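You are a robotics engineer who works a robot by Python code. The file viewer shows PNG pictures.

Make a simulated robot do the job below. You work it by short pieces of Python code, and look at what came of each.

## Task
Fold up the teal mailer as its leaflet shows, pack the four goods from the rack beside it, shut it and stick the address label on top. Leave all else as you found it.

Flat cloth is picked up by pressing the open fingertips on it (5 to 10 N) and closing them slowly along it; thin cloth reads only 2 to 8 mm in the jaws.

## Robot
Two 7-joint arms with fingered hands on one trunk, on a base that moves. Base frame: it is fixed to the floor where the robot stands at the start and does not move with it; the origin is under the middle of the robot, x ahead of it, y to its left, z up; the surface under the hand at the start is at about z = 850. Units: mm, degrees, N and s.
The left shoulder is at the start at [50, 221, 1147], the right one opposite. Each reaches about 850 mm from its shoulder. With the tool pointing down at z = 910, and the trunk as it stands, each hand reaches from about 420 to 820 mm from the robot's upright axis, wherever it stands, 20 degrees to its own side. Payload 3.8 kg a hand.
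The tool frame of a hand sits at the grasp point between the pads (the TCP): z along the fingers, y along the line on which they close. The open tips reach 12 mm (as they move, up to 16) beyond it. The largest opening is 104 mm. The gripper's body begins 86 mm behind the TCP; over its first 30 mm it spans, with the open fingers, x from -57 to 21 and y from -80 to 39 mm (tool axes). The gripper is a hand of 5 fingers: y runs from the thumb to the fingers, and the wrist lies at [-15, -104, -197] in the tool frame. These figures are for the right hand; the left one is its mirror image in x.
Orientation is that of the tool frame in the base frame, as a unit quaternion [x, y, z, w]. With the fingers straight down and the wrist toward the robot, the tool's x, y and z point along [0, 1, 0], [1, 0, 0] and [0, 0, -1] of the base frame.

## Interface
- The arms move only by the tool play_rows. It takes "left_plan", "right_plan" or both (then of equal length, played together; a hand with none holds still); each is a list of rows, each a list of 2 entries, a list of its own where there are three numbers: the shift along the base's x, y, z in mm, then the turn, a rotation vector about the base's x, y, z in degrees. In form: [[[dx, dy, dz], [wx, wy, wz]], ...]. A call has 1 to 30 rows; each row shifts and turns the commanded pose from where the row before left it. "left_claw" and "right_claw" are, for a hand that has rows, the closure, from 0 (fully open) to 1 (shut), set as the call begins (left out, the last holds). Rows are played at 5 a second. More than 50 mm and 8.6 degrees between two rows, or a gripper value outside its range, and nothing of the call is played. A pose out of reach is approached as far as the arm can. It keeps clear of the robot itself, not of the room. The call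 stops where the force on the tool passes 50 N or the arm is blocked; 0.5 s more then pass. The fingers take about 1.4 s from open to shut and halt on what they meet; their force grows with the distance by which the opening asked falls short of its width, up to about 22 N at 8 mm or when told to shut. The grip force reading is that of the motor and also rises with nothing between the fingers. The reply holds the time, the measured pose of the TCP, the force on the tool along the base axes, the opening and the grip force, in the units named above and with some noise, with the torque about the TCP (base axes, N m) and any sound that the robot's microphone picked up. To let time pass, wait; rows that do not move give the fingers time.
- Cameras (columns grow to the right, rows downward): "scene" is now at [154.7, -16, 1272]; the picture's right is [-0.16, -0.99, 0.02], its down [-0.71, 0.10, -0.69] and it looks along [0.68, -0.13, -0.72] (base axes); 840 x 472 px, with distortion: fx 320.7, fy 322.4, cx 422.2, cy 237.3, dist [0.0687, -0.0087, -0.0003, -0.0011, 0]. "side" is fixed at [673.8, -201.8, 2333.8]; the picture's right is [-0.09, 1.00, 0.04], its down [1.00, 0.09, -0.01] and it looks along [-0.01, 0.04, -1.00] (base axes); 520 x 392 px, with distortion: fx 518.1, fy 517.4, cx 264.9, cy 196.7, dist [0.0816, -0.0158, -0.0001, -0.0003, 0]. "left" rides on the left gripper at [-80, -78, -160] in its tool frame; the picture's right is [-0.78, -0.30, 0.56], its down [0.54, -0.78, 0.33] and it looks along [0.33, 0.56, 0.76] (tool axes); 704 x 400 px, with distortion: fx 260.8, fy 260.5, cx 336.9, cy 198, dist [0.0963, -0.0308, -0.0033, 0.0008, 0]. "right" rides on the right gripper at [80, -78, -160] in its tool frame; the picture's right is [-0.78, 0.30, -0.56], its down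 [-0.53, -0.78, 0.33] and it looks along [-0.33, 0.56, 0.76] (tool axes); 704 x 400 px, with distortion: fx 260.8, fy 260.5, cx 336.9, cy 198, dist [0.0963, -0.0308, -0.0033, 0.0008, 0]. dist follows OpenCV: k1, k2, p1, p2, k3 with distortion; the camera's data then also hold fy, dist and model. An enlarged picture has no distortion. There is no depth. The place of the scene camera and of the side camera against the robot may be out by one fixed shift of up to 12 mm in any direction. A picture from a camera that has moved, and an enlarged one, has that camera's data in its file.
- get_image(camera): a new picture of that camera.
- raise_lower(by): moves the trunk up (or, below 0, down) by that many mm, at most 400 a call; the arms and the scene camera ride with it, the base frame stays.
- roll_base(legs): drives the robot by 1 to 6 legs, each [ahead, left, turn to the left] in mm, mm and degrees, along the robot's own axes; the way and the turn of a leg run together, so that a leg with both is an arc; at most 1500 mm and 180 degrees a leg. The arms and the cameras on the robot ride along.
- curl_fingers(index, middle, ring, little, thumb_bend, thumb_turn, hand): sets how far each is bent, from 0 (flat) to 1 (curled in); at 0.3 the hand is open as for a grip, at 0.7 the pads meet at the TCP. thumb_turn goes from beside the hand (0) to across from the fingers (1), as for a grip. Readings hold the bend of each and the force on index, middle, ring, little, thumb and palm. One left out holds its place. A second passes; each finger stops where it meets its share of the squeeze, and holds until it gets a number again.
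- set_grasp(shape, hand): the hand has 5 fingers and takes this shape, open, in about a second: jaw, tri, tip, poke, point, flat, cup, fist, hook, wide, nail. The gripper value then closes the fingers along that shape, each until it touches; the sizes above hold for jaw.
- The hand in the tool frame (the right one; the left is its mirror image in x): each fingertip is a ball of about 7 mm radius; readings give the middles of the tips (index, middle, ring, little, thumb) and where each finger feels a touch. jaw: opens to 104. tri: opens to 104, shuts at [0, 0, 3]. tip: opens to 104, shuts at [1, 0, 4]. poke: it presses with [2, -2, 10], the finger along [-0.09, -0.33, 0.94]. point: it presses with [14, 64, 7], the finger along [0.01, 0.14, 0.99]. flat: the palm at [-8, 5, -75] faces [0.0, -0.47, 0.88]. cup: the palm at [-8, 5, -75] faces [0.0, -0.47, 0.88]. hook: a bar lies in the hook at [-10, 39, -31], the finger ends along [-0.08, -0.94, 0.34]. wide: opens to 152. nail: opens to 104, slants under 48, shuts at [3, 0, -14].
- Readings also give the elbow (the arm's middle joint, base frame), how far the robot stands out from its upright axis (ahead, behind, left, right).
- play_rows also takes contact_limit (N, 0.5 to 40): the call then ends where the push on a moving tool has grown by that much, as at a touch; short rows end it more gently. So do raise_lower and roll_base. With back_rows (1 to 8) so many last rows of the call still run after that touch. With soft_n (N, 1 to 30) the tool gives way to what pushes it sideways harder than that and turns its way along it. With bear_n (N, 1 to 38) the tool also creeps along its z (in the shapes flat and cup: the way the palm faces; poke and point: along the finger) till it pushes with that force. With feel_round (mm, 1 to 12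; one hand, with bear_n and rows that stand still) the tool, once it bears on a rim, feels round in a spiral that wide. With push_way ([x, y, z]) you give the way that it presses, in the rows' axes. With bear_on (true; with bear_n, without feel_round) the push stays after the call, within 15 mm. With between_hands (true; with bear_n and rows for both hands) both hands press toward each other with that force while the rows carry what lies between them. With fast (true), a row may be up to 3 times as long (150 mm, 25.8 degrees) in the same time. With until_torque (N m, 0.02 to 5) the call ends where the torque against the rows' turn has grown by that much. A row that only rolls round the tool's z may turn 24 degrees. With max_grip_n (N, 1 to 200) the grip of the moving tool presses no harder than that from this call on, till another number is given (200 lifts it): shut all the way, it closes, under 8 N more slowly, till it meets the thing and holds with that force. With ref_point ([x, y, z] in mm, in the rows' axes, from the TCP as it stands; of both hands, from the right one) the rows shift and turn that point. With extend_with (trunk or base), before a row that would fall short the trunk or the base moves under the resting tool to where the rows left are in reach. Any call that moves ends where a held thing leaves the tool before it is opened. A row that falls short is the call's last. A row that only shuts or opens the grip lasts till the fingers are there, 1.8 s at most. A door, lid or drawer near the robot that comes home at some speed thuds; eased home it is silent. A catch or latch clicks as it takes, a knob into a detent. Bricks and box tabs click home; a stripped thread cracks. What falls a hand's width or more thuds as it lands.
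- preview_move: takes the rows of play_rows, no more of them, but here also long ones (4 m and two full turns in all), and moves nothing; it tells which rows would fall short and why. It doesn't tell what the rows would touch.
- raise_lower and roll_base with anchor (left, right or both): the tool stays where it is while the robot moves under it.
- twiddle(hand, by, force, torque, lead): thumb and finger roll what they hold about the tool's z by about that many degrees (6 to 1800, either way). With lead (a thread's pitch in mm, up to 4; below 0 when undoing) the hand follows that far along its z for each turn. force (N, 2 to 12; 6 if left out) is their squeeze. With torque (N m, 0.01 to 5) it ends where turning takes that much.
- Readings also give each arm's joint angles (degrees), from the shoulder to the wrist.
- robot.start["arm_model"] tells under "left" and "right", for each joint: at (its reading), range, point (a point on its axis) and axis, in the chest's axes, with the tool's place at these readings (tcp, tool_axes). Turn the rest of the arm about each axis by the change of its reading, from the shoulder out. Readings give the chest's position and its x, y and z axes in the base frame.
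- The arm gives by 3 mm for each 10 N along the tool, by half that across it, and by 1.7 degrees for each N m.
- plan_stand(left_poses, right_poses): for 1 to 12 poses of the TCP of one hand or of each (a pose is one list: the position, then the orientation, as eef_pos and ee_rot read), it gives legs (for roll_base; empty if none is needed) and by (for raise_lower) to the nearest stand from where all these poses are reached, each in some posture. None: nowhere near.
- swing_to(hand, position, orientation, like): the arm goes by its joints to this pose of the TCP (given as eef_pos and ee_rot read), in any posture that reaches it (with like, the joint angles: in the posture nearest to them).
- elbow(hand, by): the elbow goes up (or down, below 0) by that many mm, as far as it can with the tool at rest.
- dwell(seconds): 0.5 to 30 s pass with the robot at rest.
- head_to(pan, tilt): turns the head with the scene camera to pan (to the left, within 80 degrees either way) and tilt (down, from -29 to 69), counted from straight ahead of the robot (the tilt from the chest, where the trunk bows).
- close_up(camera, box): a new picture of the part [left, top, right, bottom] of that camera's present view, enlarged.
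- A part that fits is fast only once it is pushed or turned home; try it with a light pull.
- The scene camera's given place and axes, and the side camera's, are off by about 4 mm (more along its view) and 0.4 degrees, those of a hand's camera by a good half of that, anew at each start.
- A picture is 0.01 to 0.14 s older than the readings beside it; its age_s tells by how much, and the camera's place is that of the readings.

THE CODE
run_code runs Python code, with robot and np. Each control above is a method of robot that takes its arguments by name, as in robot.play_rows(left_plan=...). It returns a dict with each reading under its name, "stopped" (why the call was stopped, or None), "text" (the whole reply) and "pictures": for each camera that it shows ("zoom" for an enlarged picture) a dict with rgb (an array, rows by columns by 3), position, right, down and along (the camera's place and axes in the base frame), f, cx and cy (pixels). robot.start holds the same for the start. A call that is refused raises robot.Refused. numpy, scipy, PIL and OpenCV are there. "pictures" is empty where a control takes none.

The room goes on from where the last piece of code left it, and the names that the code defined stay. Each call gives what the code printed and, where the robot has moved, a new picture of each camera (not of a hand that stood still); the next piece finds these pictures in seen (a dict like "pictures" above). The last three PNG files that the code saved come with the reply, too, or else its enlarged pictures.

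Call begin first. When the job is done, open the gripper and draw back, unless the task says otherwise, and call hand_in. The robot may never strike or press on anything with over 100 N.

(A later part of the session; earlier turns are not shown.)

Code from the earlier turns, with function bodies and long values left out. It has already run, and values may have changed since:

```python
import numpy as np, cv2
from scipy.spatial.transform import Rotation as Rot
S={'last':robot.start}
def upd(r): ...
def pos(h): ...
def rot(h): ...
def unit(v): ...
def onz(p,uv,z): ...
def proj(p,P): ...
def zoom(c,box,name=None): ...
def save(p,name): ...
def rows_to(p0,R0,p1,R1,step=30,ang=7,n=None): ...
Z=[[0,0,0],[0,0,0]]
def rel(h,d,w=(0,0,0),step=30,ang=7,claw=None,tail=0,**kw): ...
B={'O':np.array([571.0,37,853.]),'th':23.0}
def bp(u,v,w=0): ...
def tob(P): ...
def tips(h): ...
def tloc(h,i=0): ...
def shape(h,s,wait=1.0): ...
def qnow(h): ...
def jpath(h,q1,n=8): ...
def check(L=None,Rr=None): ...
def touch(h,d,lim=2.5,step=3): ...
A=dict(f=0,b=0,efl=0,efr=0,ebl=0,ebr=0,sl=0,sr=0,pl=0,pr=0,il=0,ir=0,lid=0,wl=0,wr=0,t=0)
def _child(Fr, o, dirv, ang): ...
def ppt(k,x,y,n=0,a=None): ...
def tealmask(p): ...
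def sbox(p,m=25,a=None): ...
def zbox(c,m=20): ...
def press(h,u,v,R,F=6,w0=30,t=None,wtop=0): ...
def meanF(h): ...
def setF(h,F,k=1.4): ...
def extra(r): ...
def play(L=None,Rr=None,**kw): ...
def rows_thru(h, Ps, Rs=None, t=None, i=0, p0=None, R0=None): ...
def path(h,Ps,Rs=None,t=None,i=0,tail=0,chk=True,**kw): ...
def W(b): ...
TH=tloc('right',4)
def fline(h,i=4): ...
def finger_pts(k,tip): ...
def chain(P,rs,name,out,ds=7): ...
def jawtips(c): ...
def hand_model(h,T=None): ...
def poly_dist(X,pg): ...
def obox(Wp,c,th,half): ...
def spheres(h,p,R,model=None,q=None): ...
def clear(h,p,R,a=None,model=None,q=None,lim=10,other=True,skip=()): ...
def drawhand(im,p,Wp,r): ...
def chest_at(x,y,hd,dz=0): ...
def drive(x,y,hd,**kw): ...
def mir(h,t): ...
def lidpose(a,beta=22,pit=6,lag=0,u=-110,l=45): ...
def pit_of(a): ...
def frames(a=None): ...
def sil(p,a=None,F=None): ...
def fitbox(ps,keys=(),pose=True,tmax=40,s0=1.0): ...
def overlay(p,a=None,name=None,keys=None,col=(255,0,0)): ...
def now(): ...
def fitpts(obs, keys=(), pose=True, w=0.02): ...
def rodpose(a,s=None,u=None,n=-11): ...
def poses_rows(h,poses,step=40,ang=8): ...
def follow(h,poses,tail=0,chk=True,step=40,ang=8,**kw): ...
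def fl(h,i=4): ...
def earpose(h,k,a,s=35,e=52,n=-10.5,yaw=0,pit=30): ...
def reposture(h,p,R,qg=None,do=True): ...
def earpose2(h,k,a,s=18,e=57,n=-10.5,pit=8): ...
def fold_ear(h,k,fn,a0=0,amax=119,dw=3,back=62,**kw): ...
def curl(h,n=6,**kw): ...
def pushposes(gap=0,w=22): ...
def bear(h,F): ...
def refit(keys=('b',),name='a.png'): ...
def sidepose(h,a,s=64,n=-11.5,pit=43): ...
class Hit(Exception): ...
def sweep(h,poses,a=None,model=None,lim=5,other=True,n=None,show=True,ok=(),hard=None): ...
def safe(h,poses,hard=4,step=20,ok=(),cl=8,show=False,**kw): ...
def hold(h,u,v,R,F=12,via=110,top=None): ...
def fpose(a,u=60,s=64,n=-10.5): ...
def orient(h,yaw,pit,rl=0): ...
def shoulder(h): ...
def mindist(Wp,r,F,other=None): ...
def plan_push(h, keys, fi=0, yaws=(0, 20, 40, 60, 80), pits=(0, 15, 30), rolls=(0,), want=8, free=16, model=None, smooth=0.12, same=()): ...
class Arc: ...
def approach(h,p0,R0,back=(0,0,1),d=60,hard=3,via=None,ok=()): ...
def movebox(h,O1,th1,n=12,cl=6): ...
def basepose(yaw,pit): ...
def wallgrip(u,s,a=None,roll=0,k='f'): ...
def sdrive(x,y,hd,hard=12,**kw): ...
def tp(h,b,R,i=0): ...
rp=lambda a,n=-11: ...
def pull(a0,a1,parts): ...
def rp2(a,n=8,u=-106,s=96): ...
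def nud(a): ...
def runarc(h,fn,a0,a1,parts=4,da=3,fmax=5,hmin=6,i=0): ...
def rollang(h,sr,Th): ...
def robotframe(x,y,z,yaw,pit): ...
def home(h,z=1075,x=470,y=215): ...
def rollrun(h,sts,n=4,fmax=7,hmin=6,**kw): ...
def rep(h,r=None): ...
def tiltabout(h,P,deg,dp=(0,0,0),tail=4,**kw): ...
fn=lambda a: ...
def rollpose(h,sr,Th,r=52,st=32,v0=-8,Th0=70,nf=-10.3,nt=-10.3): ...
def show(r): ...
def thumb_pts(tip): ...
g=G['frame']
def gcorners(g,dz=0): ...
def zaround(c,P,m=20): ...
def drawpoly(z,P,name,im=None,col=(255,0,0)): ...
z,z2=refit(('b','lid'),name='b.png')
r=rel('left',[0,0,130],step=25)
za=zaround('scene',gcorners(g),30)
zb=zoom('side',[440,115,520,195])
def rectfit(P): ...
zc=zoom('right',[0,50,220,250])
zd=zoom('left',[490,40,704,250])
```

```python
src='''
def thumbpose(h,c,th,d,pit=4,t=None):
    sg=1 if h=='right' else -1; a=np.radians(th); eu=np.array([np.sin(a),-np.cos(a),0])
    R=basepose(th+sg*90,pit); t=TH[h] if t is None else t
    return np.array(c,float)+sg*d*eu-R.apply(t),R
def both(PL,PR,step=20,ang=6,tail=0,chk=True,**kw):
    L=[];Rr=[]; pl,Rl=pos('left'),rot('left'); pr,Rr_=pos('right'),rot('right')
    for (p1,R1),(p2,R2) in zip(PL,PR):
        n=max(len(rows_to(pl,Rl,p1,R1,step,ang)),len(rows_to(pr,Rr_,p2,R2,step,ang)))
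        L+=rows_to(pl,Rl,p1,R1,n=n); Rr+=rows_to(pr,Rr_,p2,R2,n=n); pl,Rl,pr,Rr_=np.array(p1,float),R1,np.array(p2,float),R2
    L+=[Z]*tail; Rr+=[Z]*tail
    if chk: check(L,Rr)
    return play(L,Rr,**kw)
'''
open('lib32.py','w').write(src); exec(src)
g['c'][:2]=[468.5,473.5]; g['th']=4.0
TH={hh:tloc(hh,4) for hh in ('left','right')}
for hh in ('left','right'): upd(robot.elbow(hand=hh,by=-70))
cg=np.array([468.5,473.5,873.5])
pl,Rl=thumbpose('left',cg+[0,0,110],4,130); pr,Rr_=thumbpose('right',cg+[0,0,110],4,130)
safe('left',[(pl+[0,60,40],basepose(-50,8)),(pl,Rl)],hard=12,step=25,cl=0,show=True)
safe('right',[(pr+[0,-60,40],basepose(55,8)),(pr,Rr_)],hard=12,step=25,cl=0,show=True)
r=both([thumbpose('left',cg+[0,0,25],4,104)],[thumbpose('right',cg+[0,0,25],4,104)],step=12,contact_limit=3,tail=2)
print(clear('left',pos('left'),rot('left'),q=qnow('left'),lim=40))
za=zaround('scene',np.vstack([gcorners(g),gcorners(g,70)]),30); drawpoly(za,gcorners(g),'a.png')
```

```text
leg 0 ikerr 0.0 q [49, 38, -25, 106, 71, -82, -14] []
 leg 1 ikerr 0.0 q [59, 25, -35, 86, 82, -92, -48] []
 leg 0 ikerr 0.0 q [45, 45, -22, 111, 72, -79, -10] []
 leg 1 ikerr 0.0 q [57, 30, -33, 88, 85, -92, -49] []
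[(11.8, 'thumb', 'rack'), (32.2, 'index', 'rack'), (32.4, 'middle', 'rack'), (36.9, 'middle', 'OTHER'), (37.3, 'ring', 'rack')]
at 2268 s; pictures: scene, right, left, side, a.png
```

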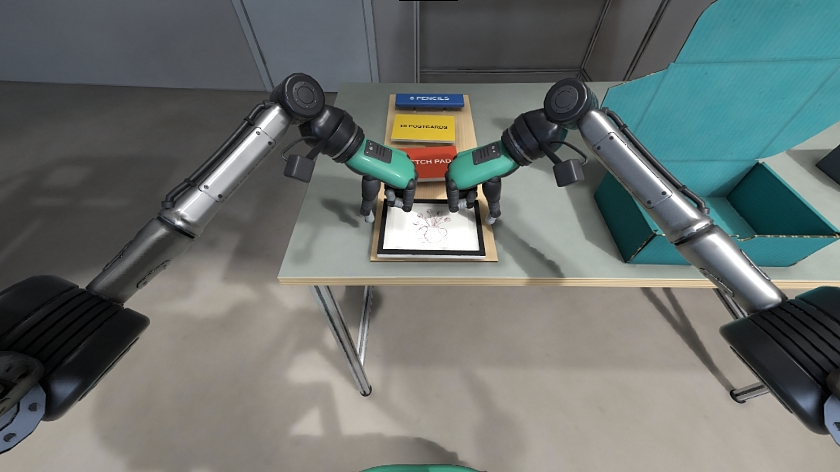

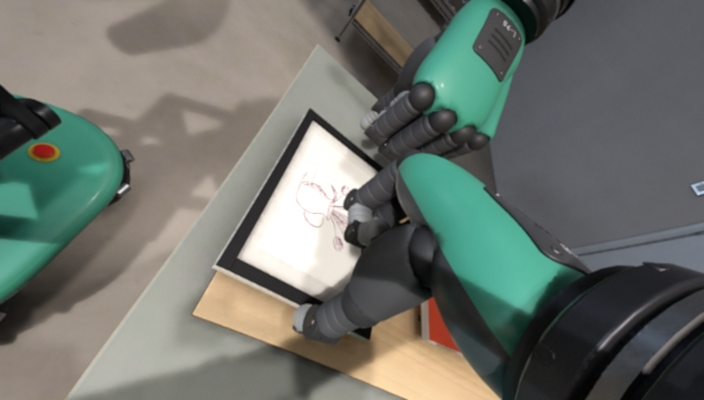

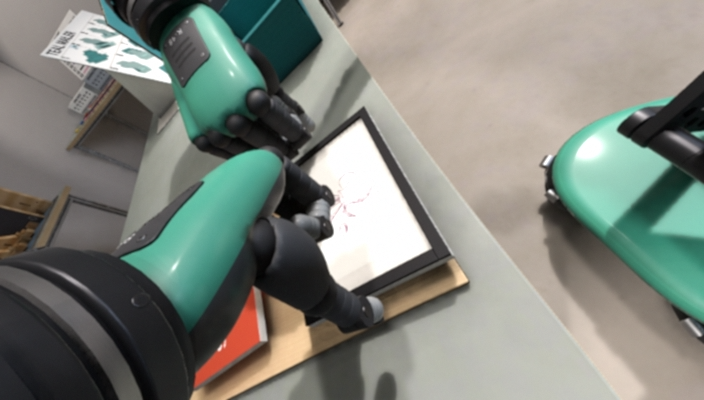

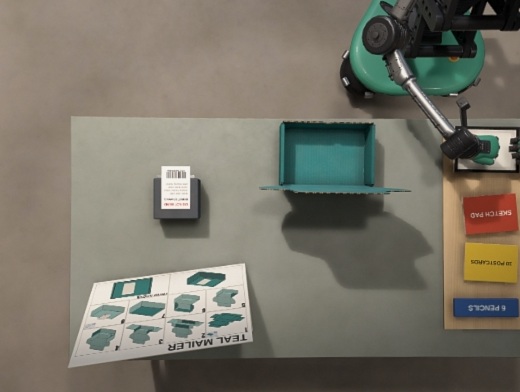

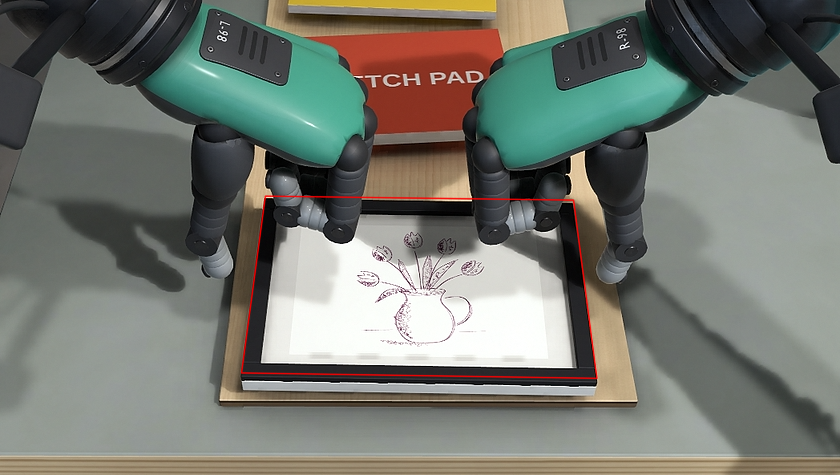

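```python
cg[2]=873.5
r=both([thumbpose('left',cg,4,103)],[thumbpose('right',cg,4,103)],step=5,contact_limit=2,tail=2)
print(r['stopped'],tips('left')[4].round(1),tips('right')[4].round(1))
zc=zoom('right',[180,190,420,370]); zd=zoom('left',[280,170,520,350])
for z,hh,n in ((zc,'right','a.png'),(zd,'left','b.png')):
    im=drawpoly(z,gcorners(g),None); u=proj(z,tips(hh)[4])[0]; cv2.drawMarker(im,(int(u[0]),int(u[1])),(255,255,0),0,12,1); save(im,n)
za=zaround('scene',gcorners(g),20); im=drawpoly(za,gcorners(g),None)
for hh in ('left','right'): u=proj(za,tips(hh)[4])[0]; cv2.drawMarker(im,(int(u[0]),int(u[1])),(255,255,0),0,12,1)
save(im,'c.png')
```

```text
None [459.5 573.8 874.9] [477.8 372.  874.3]
at 2270 s; pictures: scene, right, left, side, a.png, b.png, c.png
```

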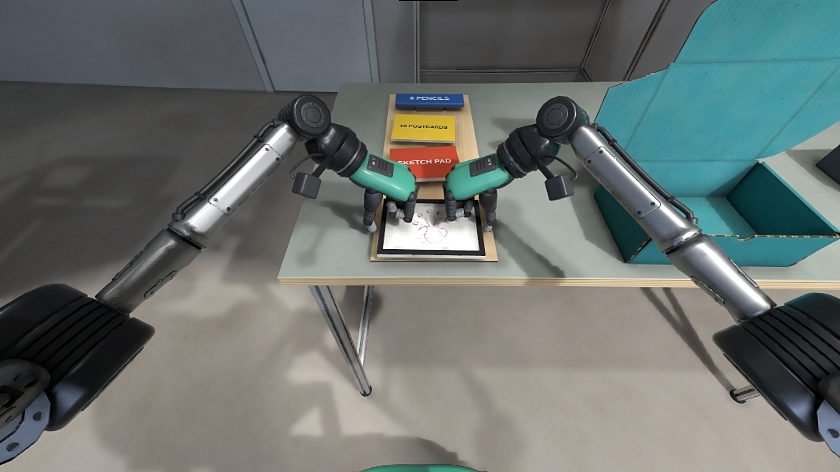

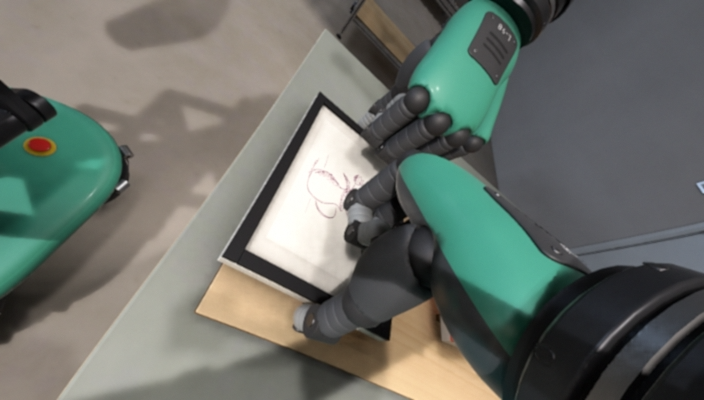

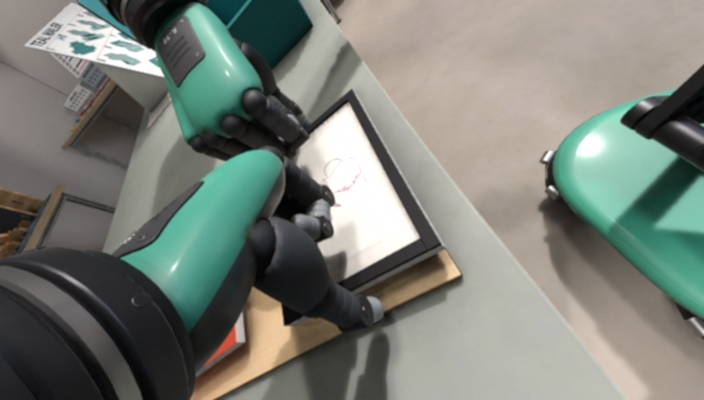

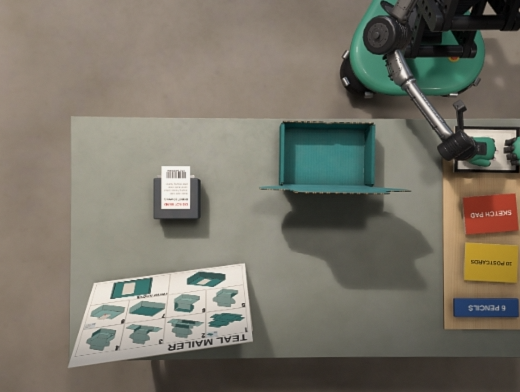

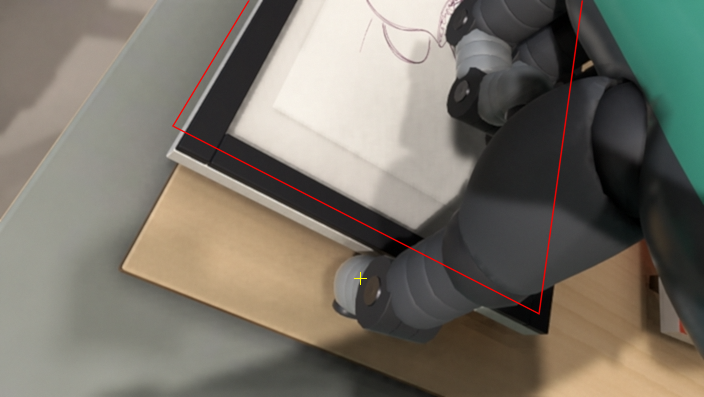

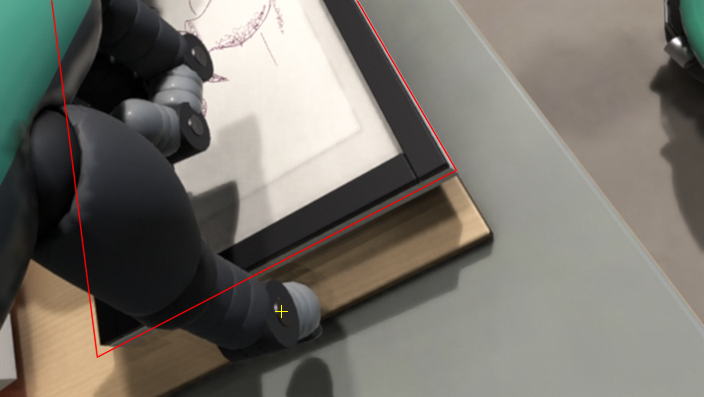

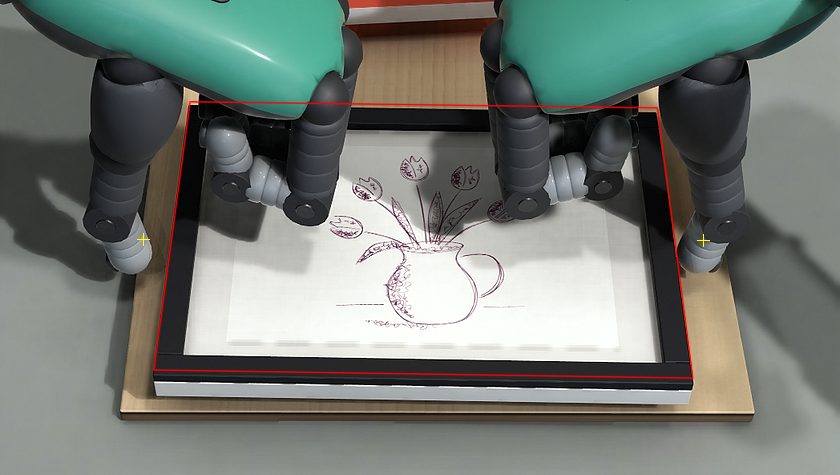

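```python
def rel_end(z,near,far,tip,zt):
    N,F_=onz(z,[near,far],880); T=onz(z,[tip],zt)[0]; e=unit(F_-N); n=np.array([e[1],-e[0],0])
    d=T-(N+F_)/2; return 'len %.1f along %.1f across %.1f'%(np.linalg.norm(F_-N),d@e,d@n),T.round(1)
print('scene L',rel_end(za,(154,372),(190,103),(130,256),874.9))
print('scene R',rel_end(za,(692,380),(657,112),(700,254),874.3))
print('right',rel_end(zc,(175,150),(548,331),(357,283),874.3))
print('left',rel_end(zd,(450,168),(103,344),(296,308),874.9))
```

```text
scene L ('len 129.0 along -9.2 across -15.1', array([451.5, 577.3, 874.9]))
scene R ('len 127.4 along -3.1 across 10.1', array([471. , 373.6, 874.3]))
right ('len 130.6 along -3.1 across 9.3', array([477.2, 370.5, 874.3]))
left ('len 124.8 along -6.1 across -13.8', array([454.6, 574.3, 874.9]))
at 2270 s; pictures: none, as the robot has not moved
```

```python
a=np.radians(4); ev=np.array([np.cos(a),np.sin(a),0]); eu=np.array([np.sin(a),-np.cos(a),0])
r=play([[(ev*7.5+eu*4.5+[0,0,-1]).tolist(),[0,0,0]]]+[Z]*3,[[(ev*3+eu*0.3+[0,0,-0.4]).tolist(),[0,0,0]]]+[Z]*3)
print(tips('left')[4].round(1),tips('right')[4].round(1),r['left_finger forces'],r['right_finger forces'])
def mid(): return (tips('left')[4]+tips('right')[4])/2
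def sb(r):
    print('mid',mid().round(1),'span %.1f'%np.linalg.norm(tips('left')[4]-tips('right')[4]),'FL',meanF('left'),'FR',meanF('right'),r['left_finger forces'],r['right_finger forces'],r.get('left_touch'),r.get('right_touch'),r['stopped'])
r=upd(robot.play_rows(left_plan=[Z]*10,right_plan=[Z]*10,bear_n=7,between_hands=True,ref_point=(mid()-pos('right')).tolist())); sb(r); print(extra(r)[-300:])
```

```text
[468.  569.5 873.9] [480.1 371.  874.6] [0.0, 0.0, 0.0, 0.1, 0.0, 0.0] [0.0, 0.0, 0.1, 0.1, 0.1, 0.0]
mid [473.9 471.6 874.2] span 192.2 FL [-0.17  2.35 -0.26] FR [ 0.22 -2.3  -0.06] [0.0, 0.0, 0.0, 0.0, 4.5, 0.0] [0.0, 0.0, 0.0, 0.1, 4.6, 0.0] [None, None, None, None, [-0.2, -48.8, 0.1]] [None, None, None, None, [0.1, -49.2, 0.8]] None
left_mean force: [-0.17, 2.35, -0.26] / left_touch: [-, -, -, -, [-0.2, -48.8, 0.1]] / right_mean force: [0.22, -2.3, -0.06] / right_touch: [-, -, -, -, [0.1, -49.2, 0.8]] / stops so far: 1, the hardest at 53 N
at 2274 s; pictures: scene, right, left, side
```

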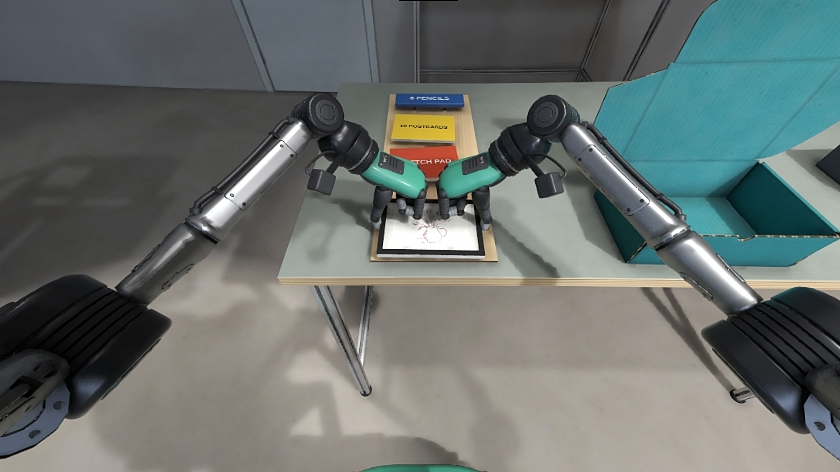

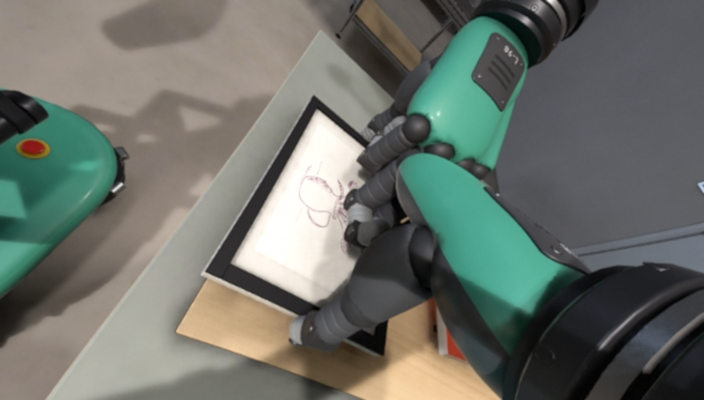

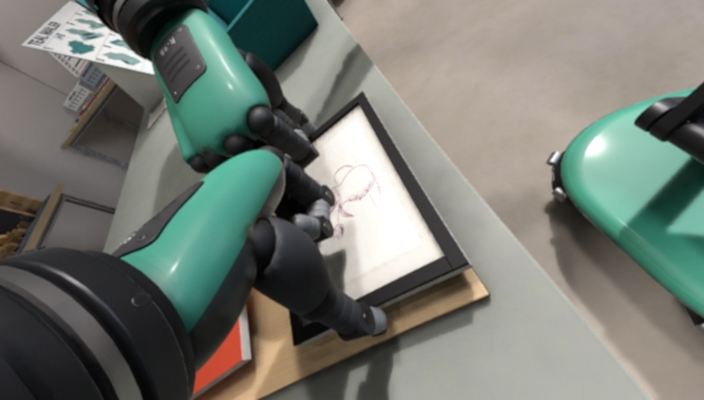

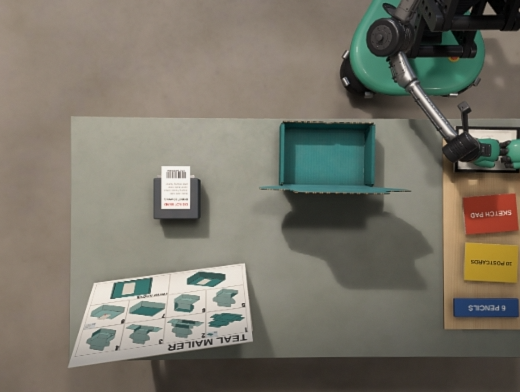

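```python
print(S['last']['left_fingertips'],S['last']['right_fingertips'],S['last']['left_bend'])
print([x for x in clear('left',pos('left'),rot('left'),lim=30) if x[2]=='OTHER'])
def pitchabout(h,deg):
    sg=1 if h=='right' else -1; P=tips(h)[4]; Rz=Rot.from_rotvec(ev*sg*deg,degrees=True)
    return P+Rz.apply(pos(h)-P),Rz*rot(h)
pl=pitchabout('left',5); print('wrist shift',(pl[0]+pl[1].apply([15,-104,-197])-pos('left')-rot('left').apply([15,-104,-197])).round(1))
r=both([pitchabout('left',5)],[pitchabout('right',5)],ang=1.5,tail=3); sb(r)
r=upd(robot.play_rows(left_plan=[Z]*12,right_plan=[Z]*12,bear_n=6,between_hands=True,ref_point=(mid()-pos('right')).tolist())); sb(r)
print([x for x in clear('left',pos('left'),rot('left'),lim=30) if x[2]=='OTHER'],S['last']['left_fingertips'][4],S['last']['right_fingertips'][4])
za=zaround('scene',np.vstack([gcorners(g),gcorners(g,70)]),20); save(za,'c.png')
```

```text
[[-4.7, -5.1, -59.1], [9.5, -7.8, -57.0], [23.8, -8.6, -63.1], [36.2, -10.7, -66.8], [-0.5, -55.1, 2.0]] [[6.1, -4.7, -58.1], [-9.3, -6.8, -57.8], [-23.7, -9.9, -62.1], [-35.3, -9.7, -66.8], [0.4, -55.0, 2.3]] [1.0, 1.0, 1.0, 1.0, 0.35, 1.0]
[(7.9, 'middle', 'OTHER'), (13.3, 'index', 'OTHER'), (14.3, 'ring', 'OTHER'), (16.8, 'palm', 'OTHER'), (24.7, 'little', 'OTHER')]
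wrist shift [-1.2 16.8 -6.1]
mid [473.1 470.2 874.2] span 193.4 FL [-0.53  4.54 -0.58] FR [ 0.46 -4.41 -0.68] [0.1, 0.0, 0.1, 0.0, 4.2, 0.1] [0.1, 0.0, 0.1, 0.1, 4.1, 0.0] [None, None, None, None, [0.1, -48.3, 1.9]] [None, None, None, None, [0.4, -49.8, 1.4]] None
mid [473.9 471.4 875.6] span 188.9 FL [-0.26  4.88 -0.65] FR [ 0.17 -4.96 -0.44] [0.0, 0.0, 0.1, 0.0, 5.6, 0.1] [0.0, 0.0, 0.0, 0.0, 5.6, 0.0] [None, None, None, None, [0.2, -50.8, 1.5]] [None, None, None, None, [0.4, -51.6, 1.7]] None
[(17.2, 'middle', 'OTHER'), (22.1, 'index', 'OTHER'), (24.2, 'ring', 'OTHER'), (26.3, 'palm', 'OTHER')] [-0.1, -55.9, 0.7] [-0.4, -56.9, 1.1]
at 2278 s; pictures: scene, right, left, side, c.png
```

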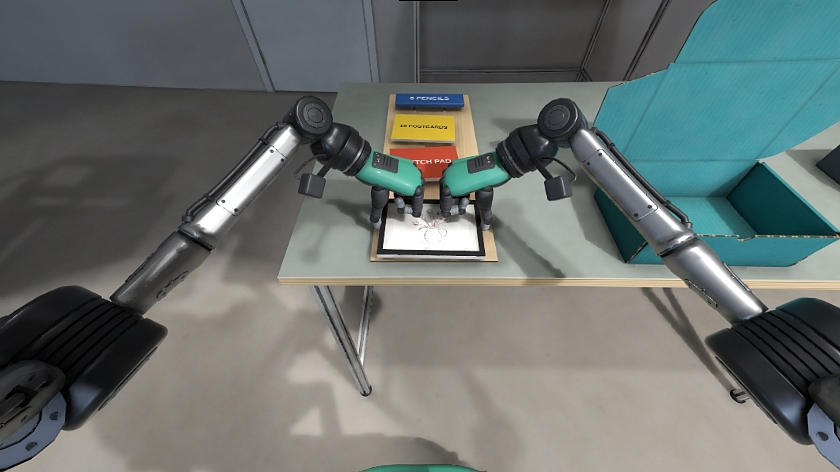

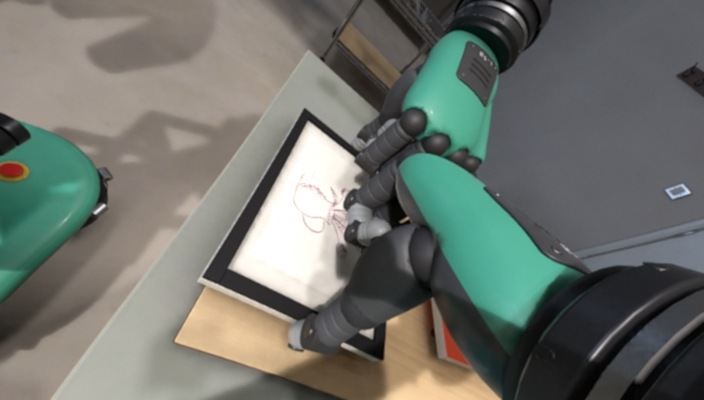

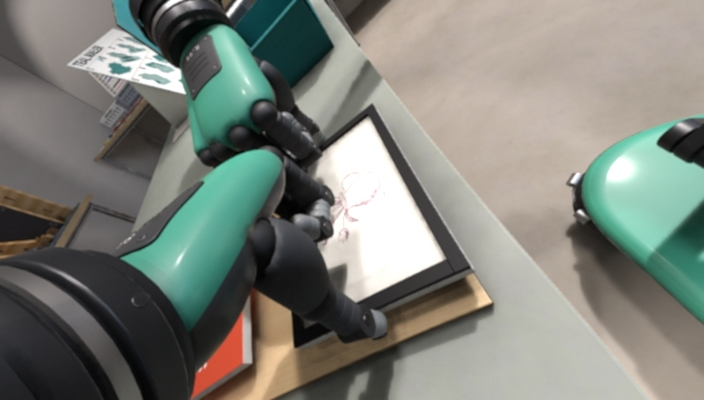

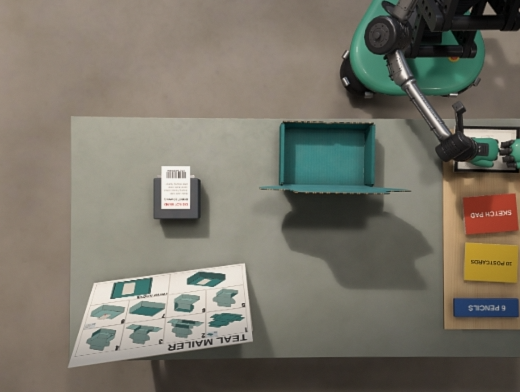

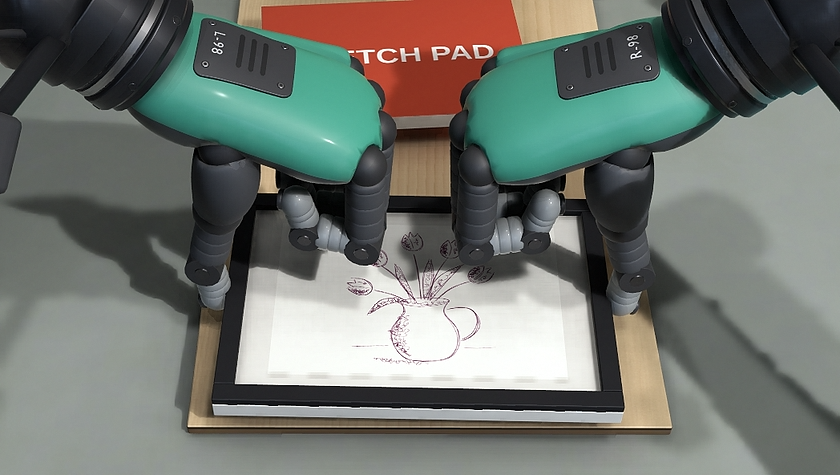

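```python
def carry(d,n=None,F=7,tail=3,step=4,w=(0,0,0),**kw):
    n=n or max(1,int(np.ceil(np.linalg.norm(d)/step))); rows=[[(np.array(d,float)/n).tolist(),(np.array(w,float)/n).tolist()]]*n+[Z]*tail
    r=upd(robot.play_rows(left_plan=rows,right_plan=rows,bear_n=F,between_hands=True,ref_point=(mid()-pos('right')).tolist(),**kw)); sb(r)
    for l in r['text'].split('\n'):
        if 'heard' in l: print(l)
    return r
r=carry([0,0,5],step=1.5,tail=6)
r=upd(robot.dwell(seconds=8)); sb(r)
za=zaround('scene',np.vstack([gcorners(g),gcorners(g,70)]),20); save(za,'c.png')
zc=zoom('right',[180,190,420,370],'a.png'); zd=zoom('left',[280,170,520,350],'b.png')
```

```text
mid [473.3 471.3 878.4] span 191.1 FL [-0.44  6.13 -0.99] FR [ 0.37 -6.26 -0.66] [0.0, 0.1, 0.0, 0.0, 6.4, 0.0] [0.0, 0.0, 0.1, 0.0, 6.4, 0.1] [None, None, None, None, [-0.2, -52.9, -0.3]] [None, None, None, None, [-0.2, -52.9, 1.0]] None
mid [473.3 471.2 878.4] span 191.1 FL [-0.36  6.47 -0.93] FR [ 0.37 -6.48 -0.71] [0.0, 0.0, 0.0, 0.1, 6.5, 0.0] [0.0, 0.0, 0.0, 0.0, 6.5, 0.0] [None, None, None, None, [0.7, -53.2, -0.3]] [None, None, None, None, [-0.1, -52.8, 0.0]] None
at 2288 s; pictures: scene, right, left, side, c.png, a.png, b.png
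```

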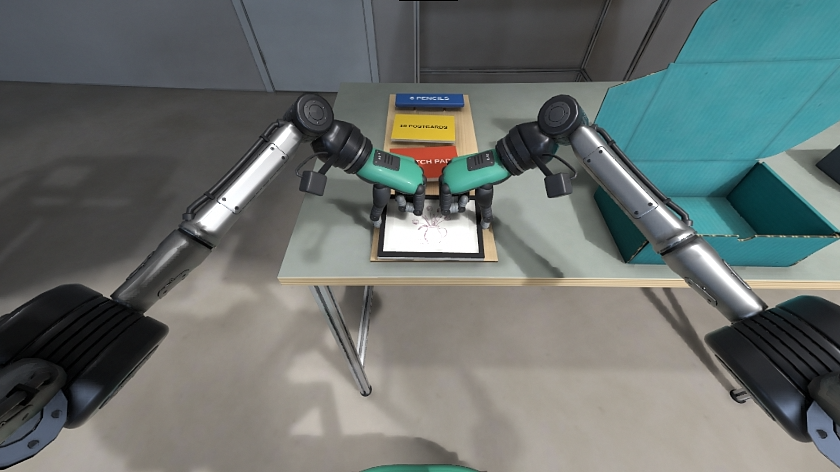

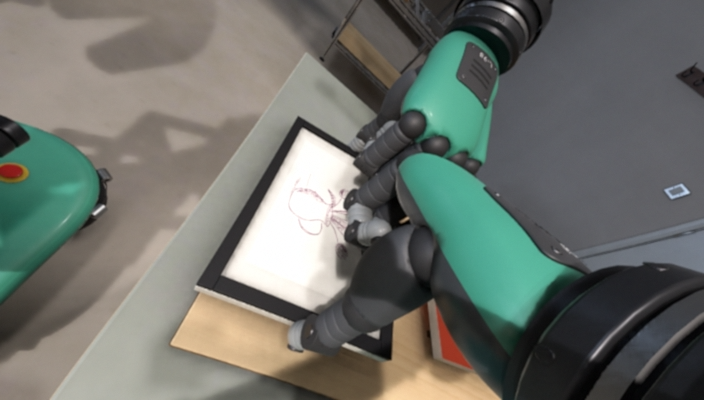

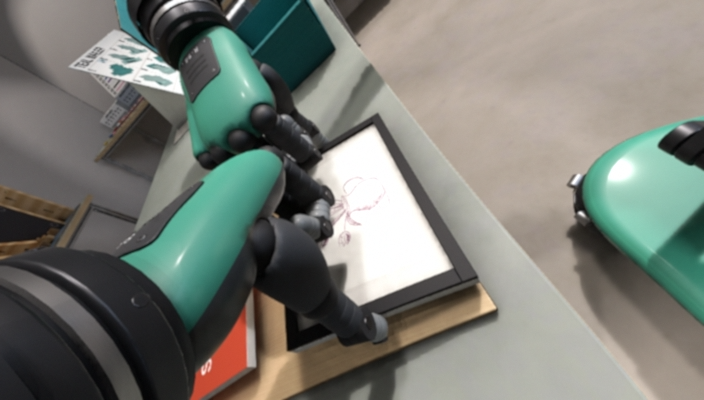

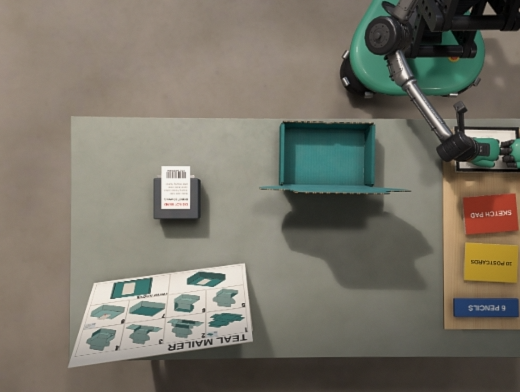

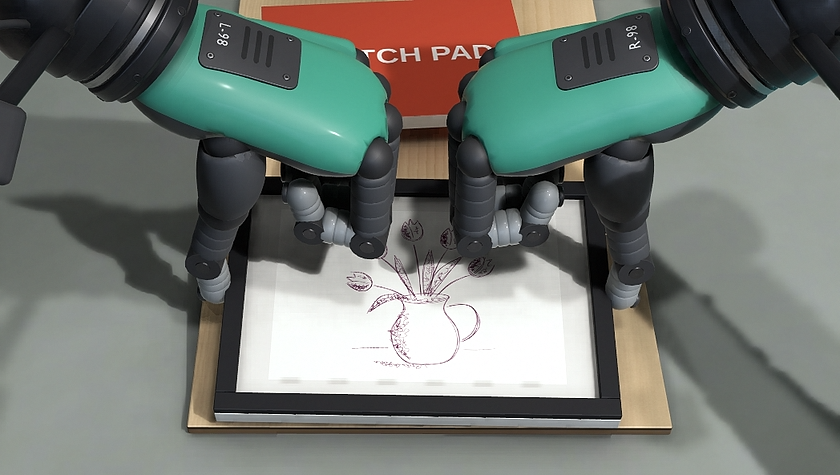

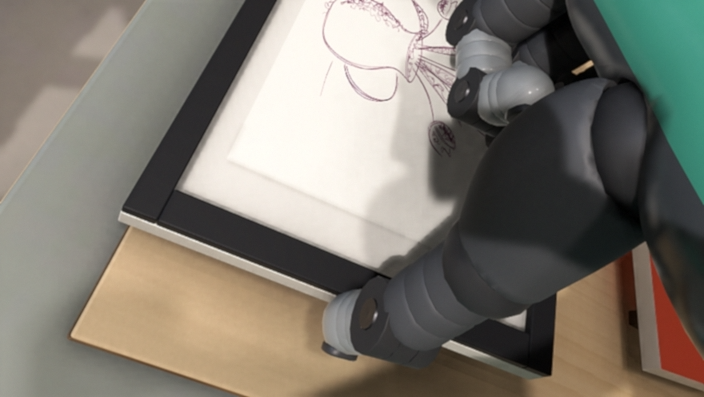

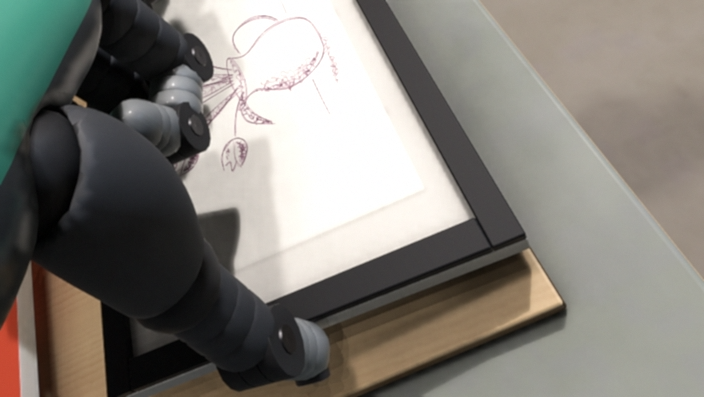

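```python
r=carry([0,0,12],step=1.5,tail=4)
r=carry([0,0,14],step=1.5,tail=6)
r=upd(robot.dwell(seconds=5)); sb(r)
za=zaround('scene',np.vstack([gcorners(g),gcorners(g,90)]),20); save(za,'c.png')
```

```text
mid [474.2 470.1 892.2] span 188.6 FL [-0.62  6.15 -0.85] FR [ 0.4  -6.91 -0.59] [0.0, 0.1, 0.0, 0.1, 6.6, 0.0] [0.0, 0.1, 0.1, 0.1, 6.7, 0.1] [None, None, None, None, [0.4, -53.2, 0.4]] [None, None, None, None, [0.2, -54.1, -0.1]] None
mid [474.6 470.9 906.2] span 190.6 FL [-0.23  6.71 -0.92] FR [ 0.33 -6.83 -0.59] [0.1, 0.0, 0.1, 0.1, 6.9, 0.0] [0.0, 0.0, 0.0, 0.0, 6.8, 0.0] [None, None, None, None, [0.3, -53.6, -0.2]] [None, None, None, None, [0.1, -53.4, -0.6]] None
mid [474.6 470.9 906.1] span 190.6 FL [-0.32  6.78 -0.82] FR [ 0.43 -6.83 -0.72] [0.0, 0.0, 0.0, 0.1, 6.8, 0.0] [0.0, 0.0, 0.0, 0.1, 6.9, 0.0] [None, None, None, None, [-0.1, -54.0, 0.6]] [None, None, None, None, [-0.2, -52.8, 0.1]] None
at 2300 s; pictures: scene, right, left, side, c.png
```

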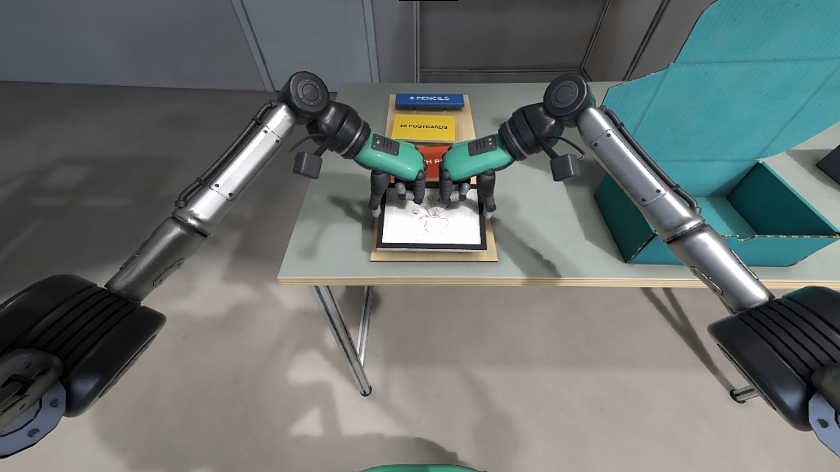

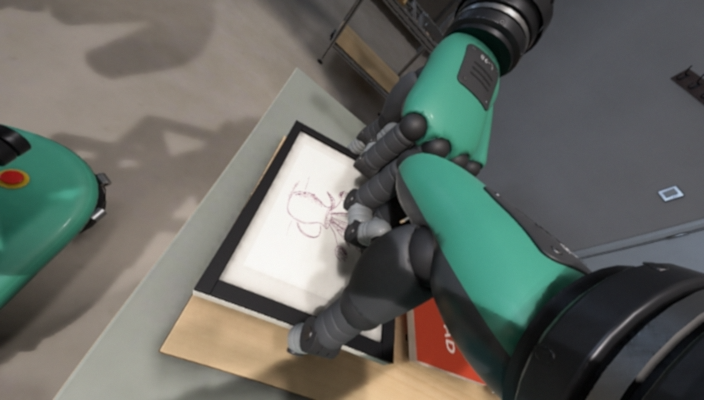

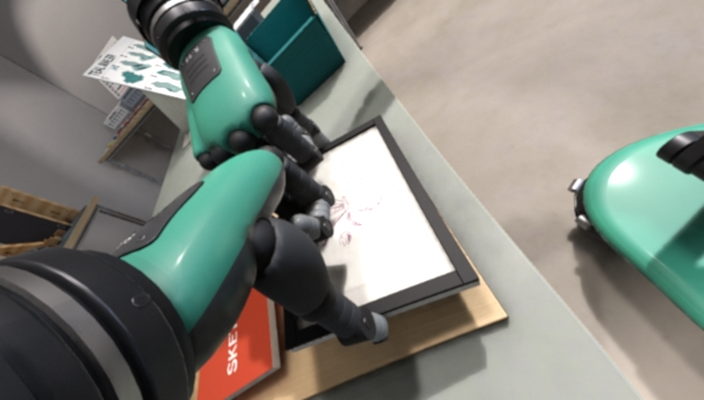

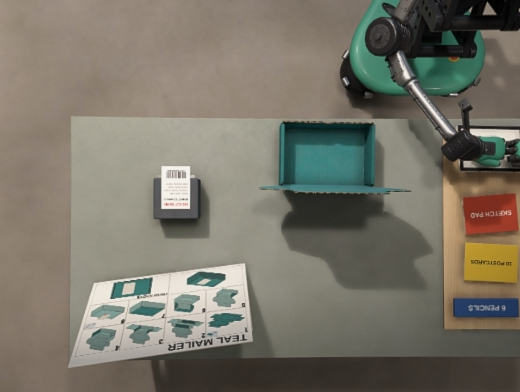

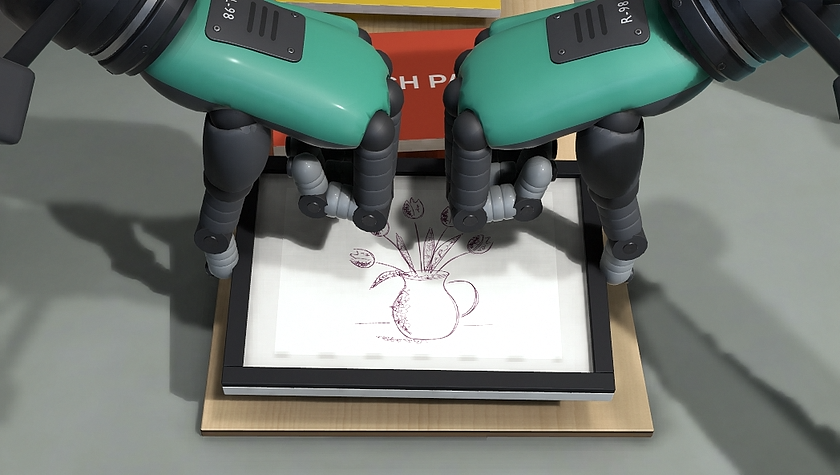

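```python
r=carry([0,0,68],step=5,tail=3)
bx,by,bh=S['last']['robot x, y, heading']; m=mid(); print(bx,by,bh)
tgt=bp(0,-55,0)
r=sdrive(bx+tgt[0]-m[0],by+tgt[1]-m[1],bh); sb(S['last'])
upd(robot.head_to(pan=0,tilt=42)); sb(S['last'])
z,z2=refit(('b','lid'))
print(tob(mid()).round(1),tob(tips('left')[4]).round(1),tob(tips('right')[4]).round(1))
```

```text
mid [474.4 470.9 975. ] span 192.1 FL [-0.39  7.03 -0.72] FR [ 0.31 -7.11 -0.75] [0.0, 0.0, 0.0, 0.1, 7.0, 0.0] [0.0, 0.0, 0.0, 0.0, 7.0, 0.0] [None, None, None, None, [0.0, -52.1, 0.8]] [None, None, None, None, [0.2, -55.0, 0.2]] None
-44.4 442.2 5.4
base [-47.3, -13.1, 5.4] None left_touch: [-, -, -, -, [0.8, -53.2, -0.4]] / right_touch: [-, -, -, -, [-0.1, -54.6, 0.4]] / stops so far: 1, the hardest at 53 N
mid [471.1  17.7 973.8] span 188.4 FL [-0.2  7.2 -1.5] FR [ 0.7 -6.7 -1.7] [0.0, 0.0, 0.0, 0.1, 6.9, 0.0] [0.0, 0.1, 0.0, 0.1, 6.8, 0.1] [None, None, None, None, [0.8, -53.2, -0.4]] [None, None, None, None, [-0.1, -54.6, 0.4]] None
mid [472.1  18.5 974.3] span 189.9 FL [-0.5  6.8 -0.4] FR [-0.1 -6.8 -0.8] [0.0, 0.1, 0.0, 0.0, 6.8, 0.1] [0.0, 0.1, 0.0, 0.0, 6.7, 0.0] [None, None, None, None, [0.5, -53.0, -0.8]] [None, None, None, None, [0.1, -54.5, -1.1]] None
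fit [526.6  20.  853. ] 4.1 {'b': 87.2, 'lid': -1.7} 28403 1s
[ -2.3 -54.4 121.3] [-97.3 -54.5 120.2] [ 92.6 -54.3 122.4]
at 2308 s; pictures: scene, right, left, side, a.png
```

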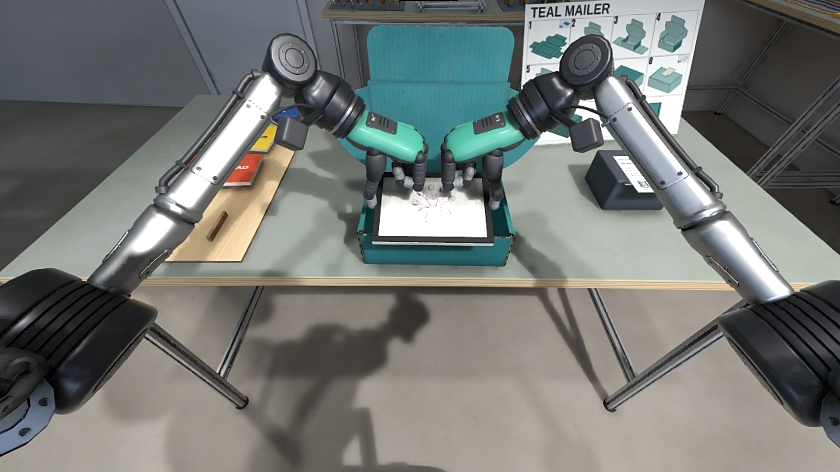

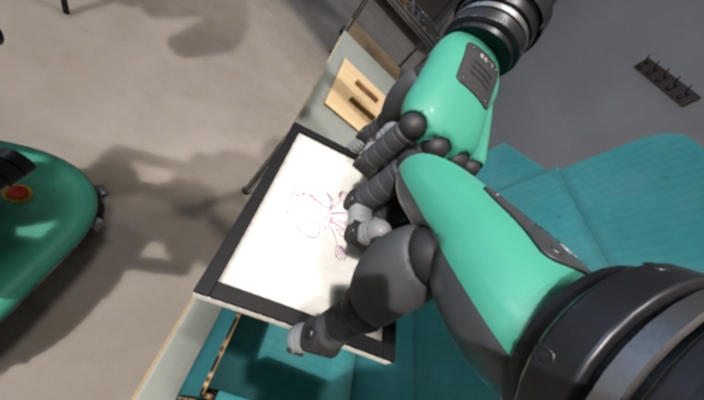

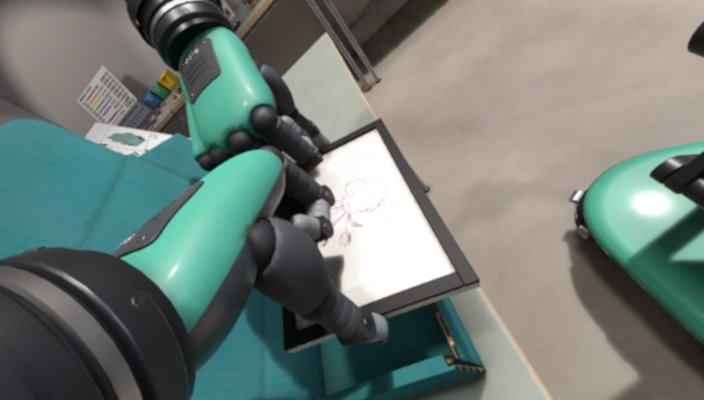

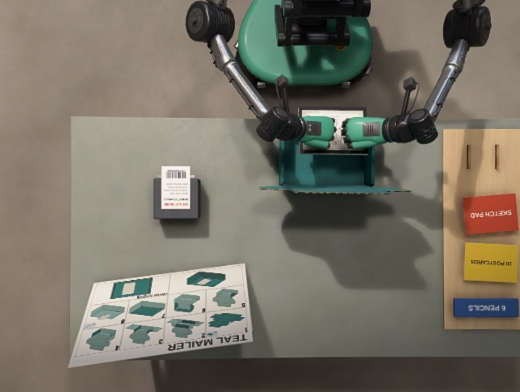

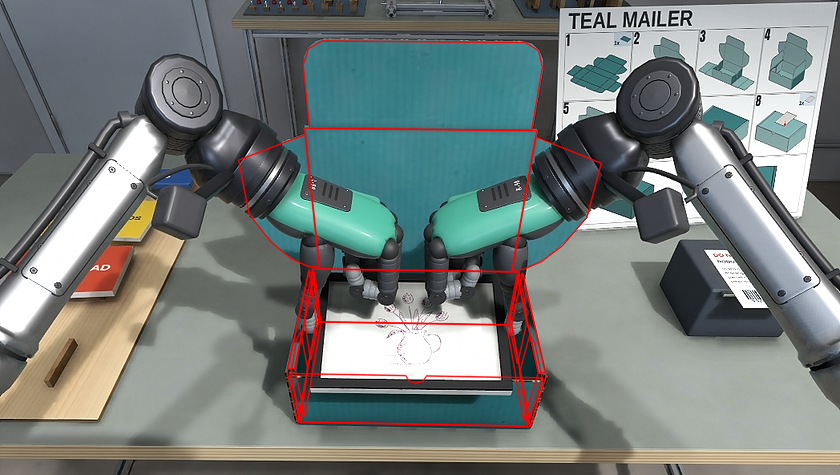

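```python
B['O'][:2]=[531,17.5]
t=bp(0,3,116); r=carry(t-mid(),step=5)
t=bp(0,3,84); r=carry(t-mid(),step=4)
print(tob(tips('left')[4]).round(1),tob(tips('right')[4]).round(1))
za=zaround('scene',[bp(-140,-90,0),bp(140,-90,0),bp(-140,90,120),bp(140,90,120)],10); save(za,'c.png')
zc=zoom('right',[140,190,460,400],'a.png'); zd=zoom('left',[240,170,560,400],'b.png')
```

```text
mid [534.2  18.2 969.2] span 190.8 FL [-0.13  7.03 -0.85] FR [ 0.58 -6.72 -0.77] [0.0, 0.0, 0.0, 0.0, 6.9, 0.0] [0.0, 0.0, 0.0, 0.0, 6.9, 0.0] [None, None, None, None, [0.5, -54.0, -0.7]] [None, None, None, None, [0.0, -53.4, 1.3]] None
mid [533.4  15.7 935.7] span 191.1 FL [-0.2   6.72 -0.74] FR [ 0.8  -6.9  -0.45] [0.0, 0.0, 0.1, 0.0, 6.9, 0.0] [0.0, 0.0, 0.1, 0.0, 7.0, 0.0] [None, None, None, None, [0.3, -53.0, 0.2]] [None, None, None, None, [0.3, -54.8, 0.1]] None
[-93.6   1.8  81.7] [97.5  2.7 83.8]
at 2314 s; pictures: scene, right, left, side, c.png, a.png, b.png
```

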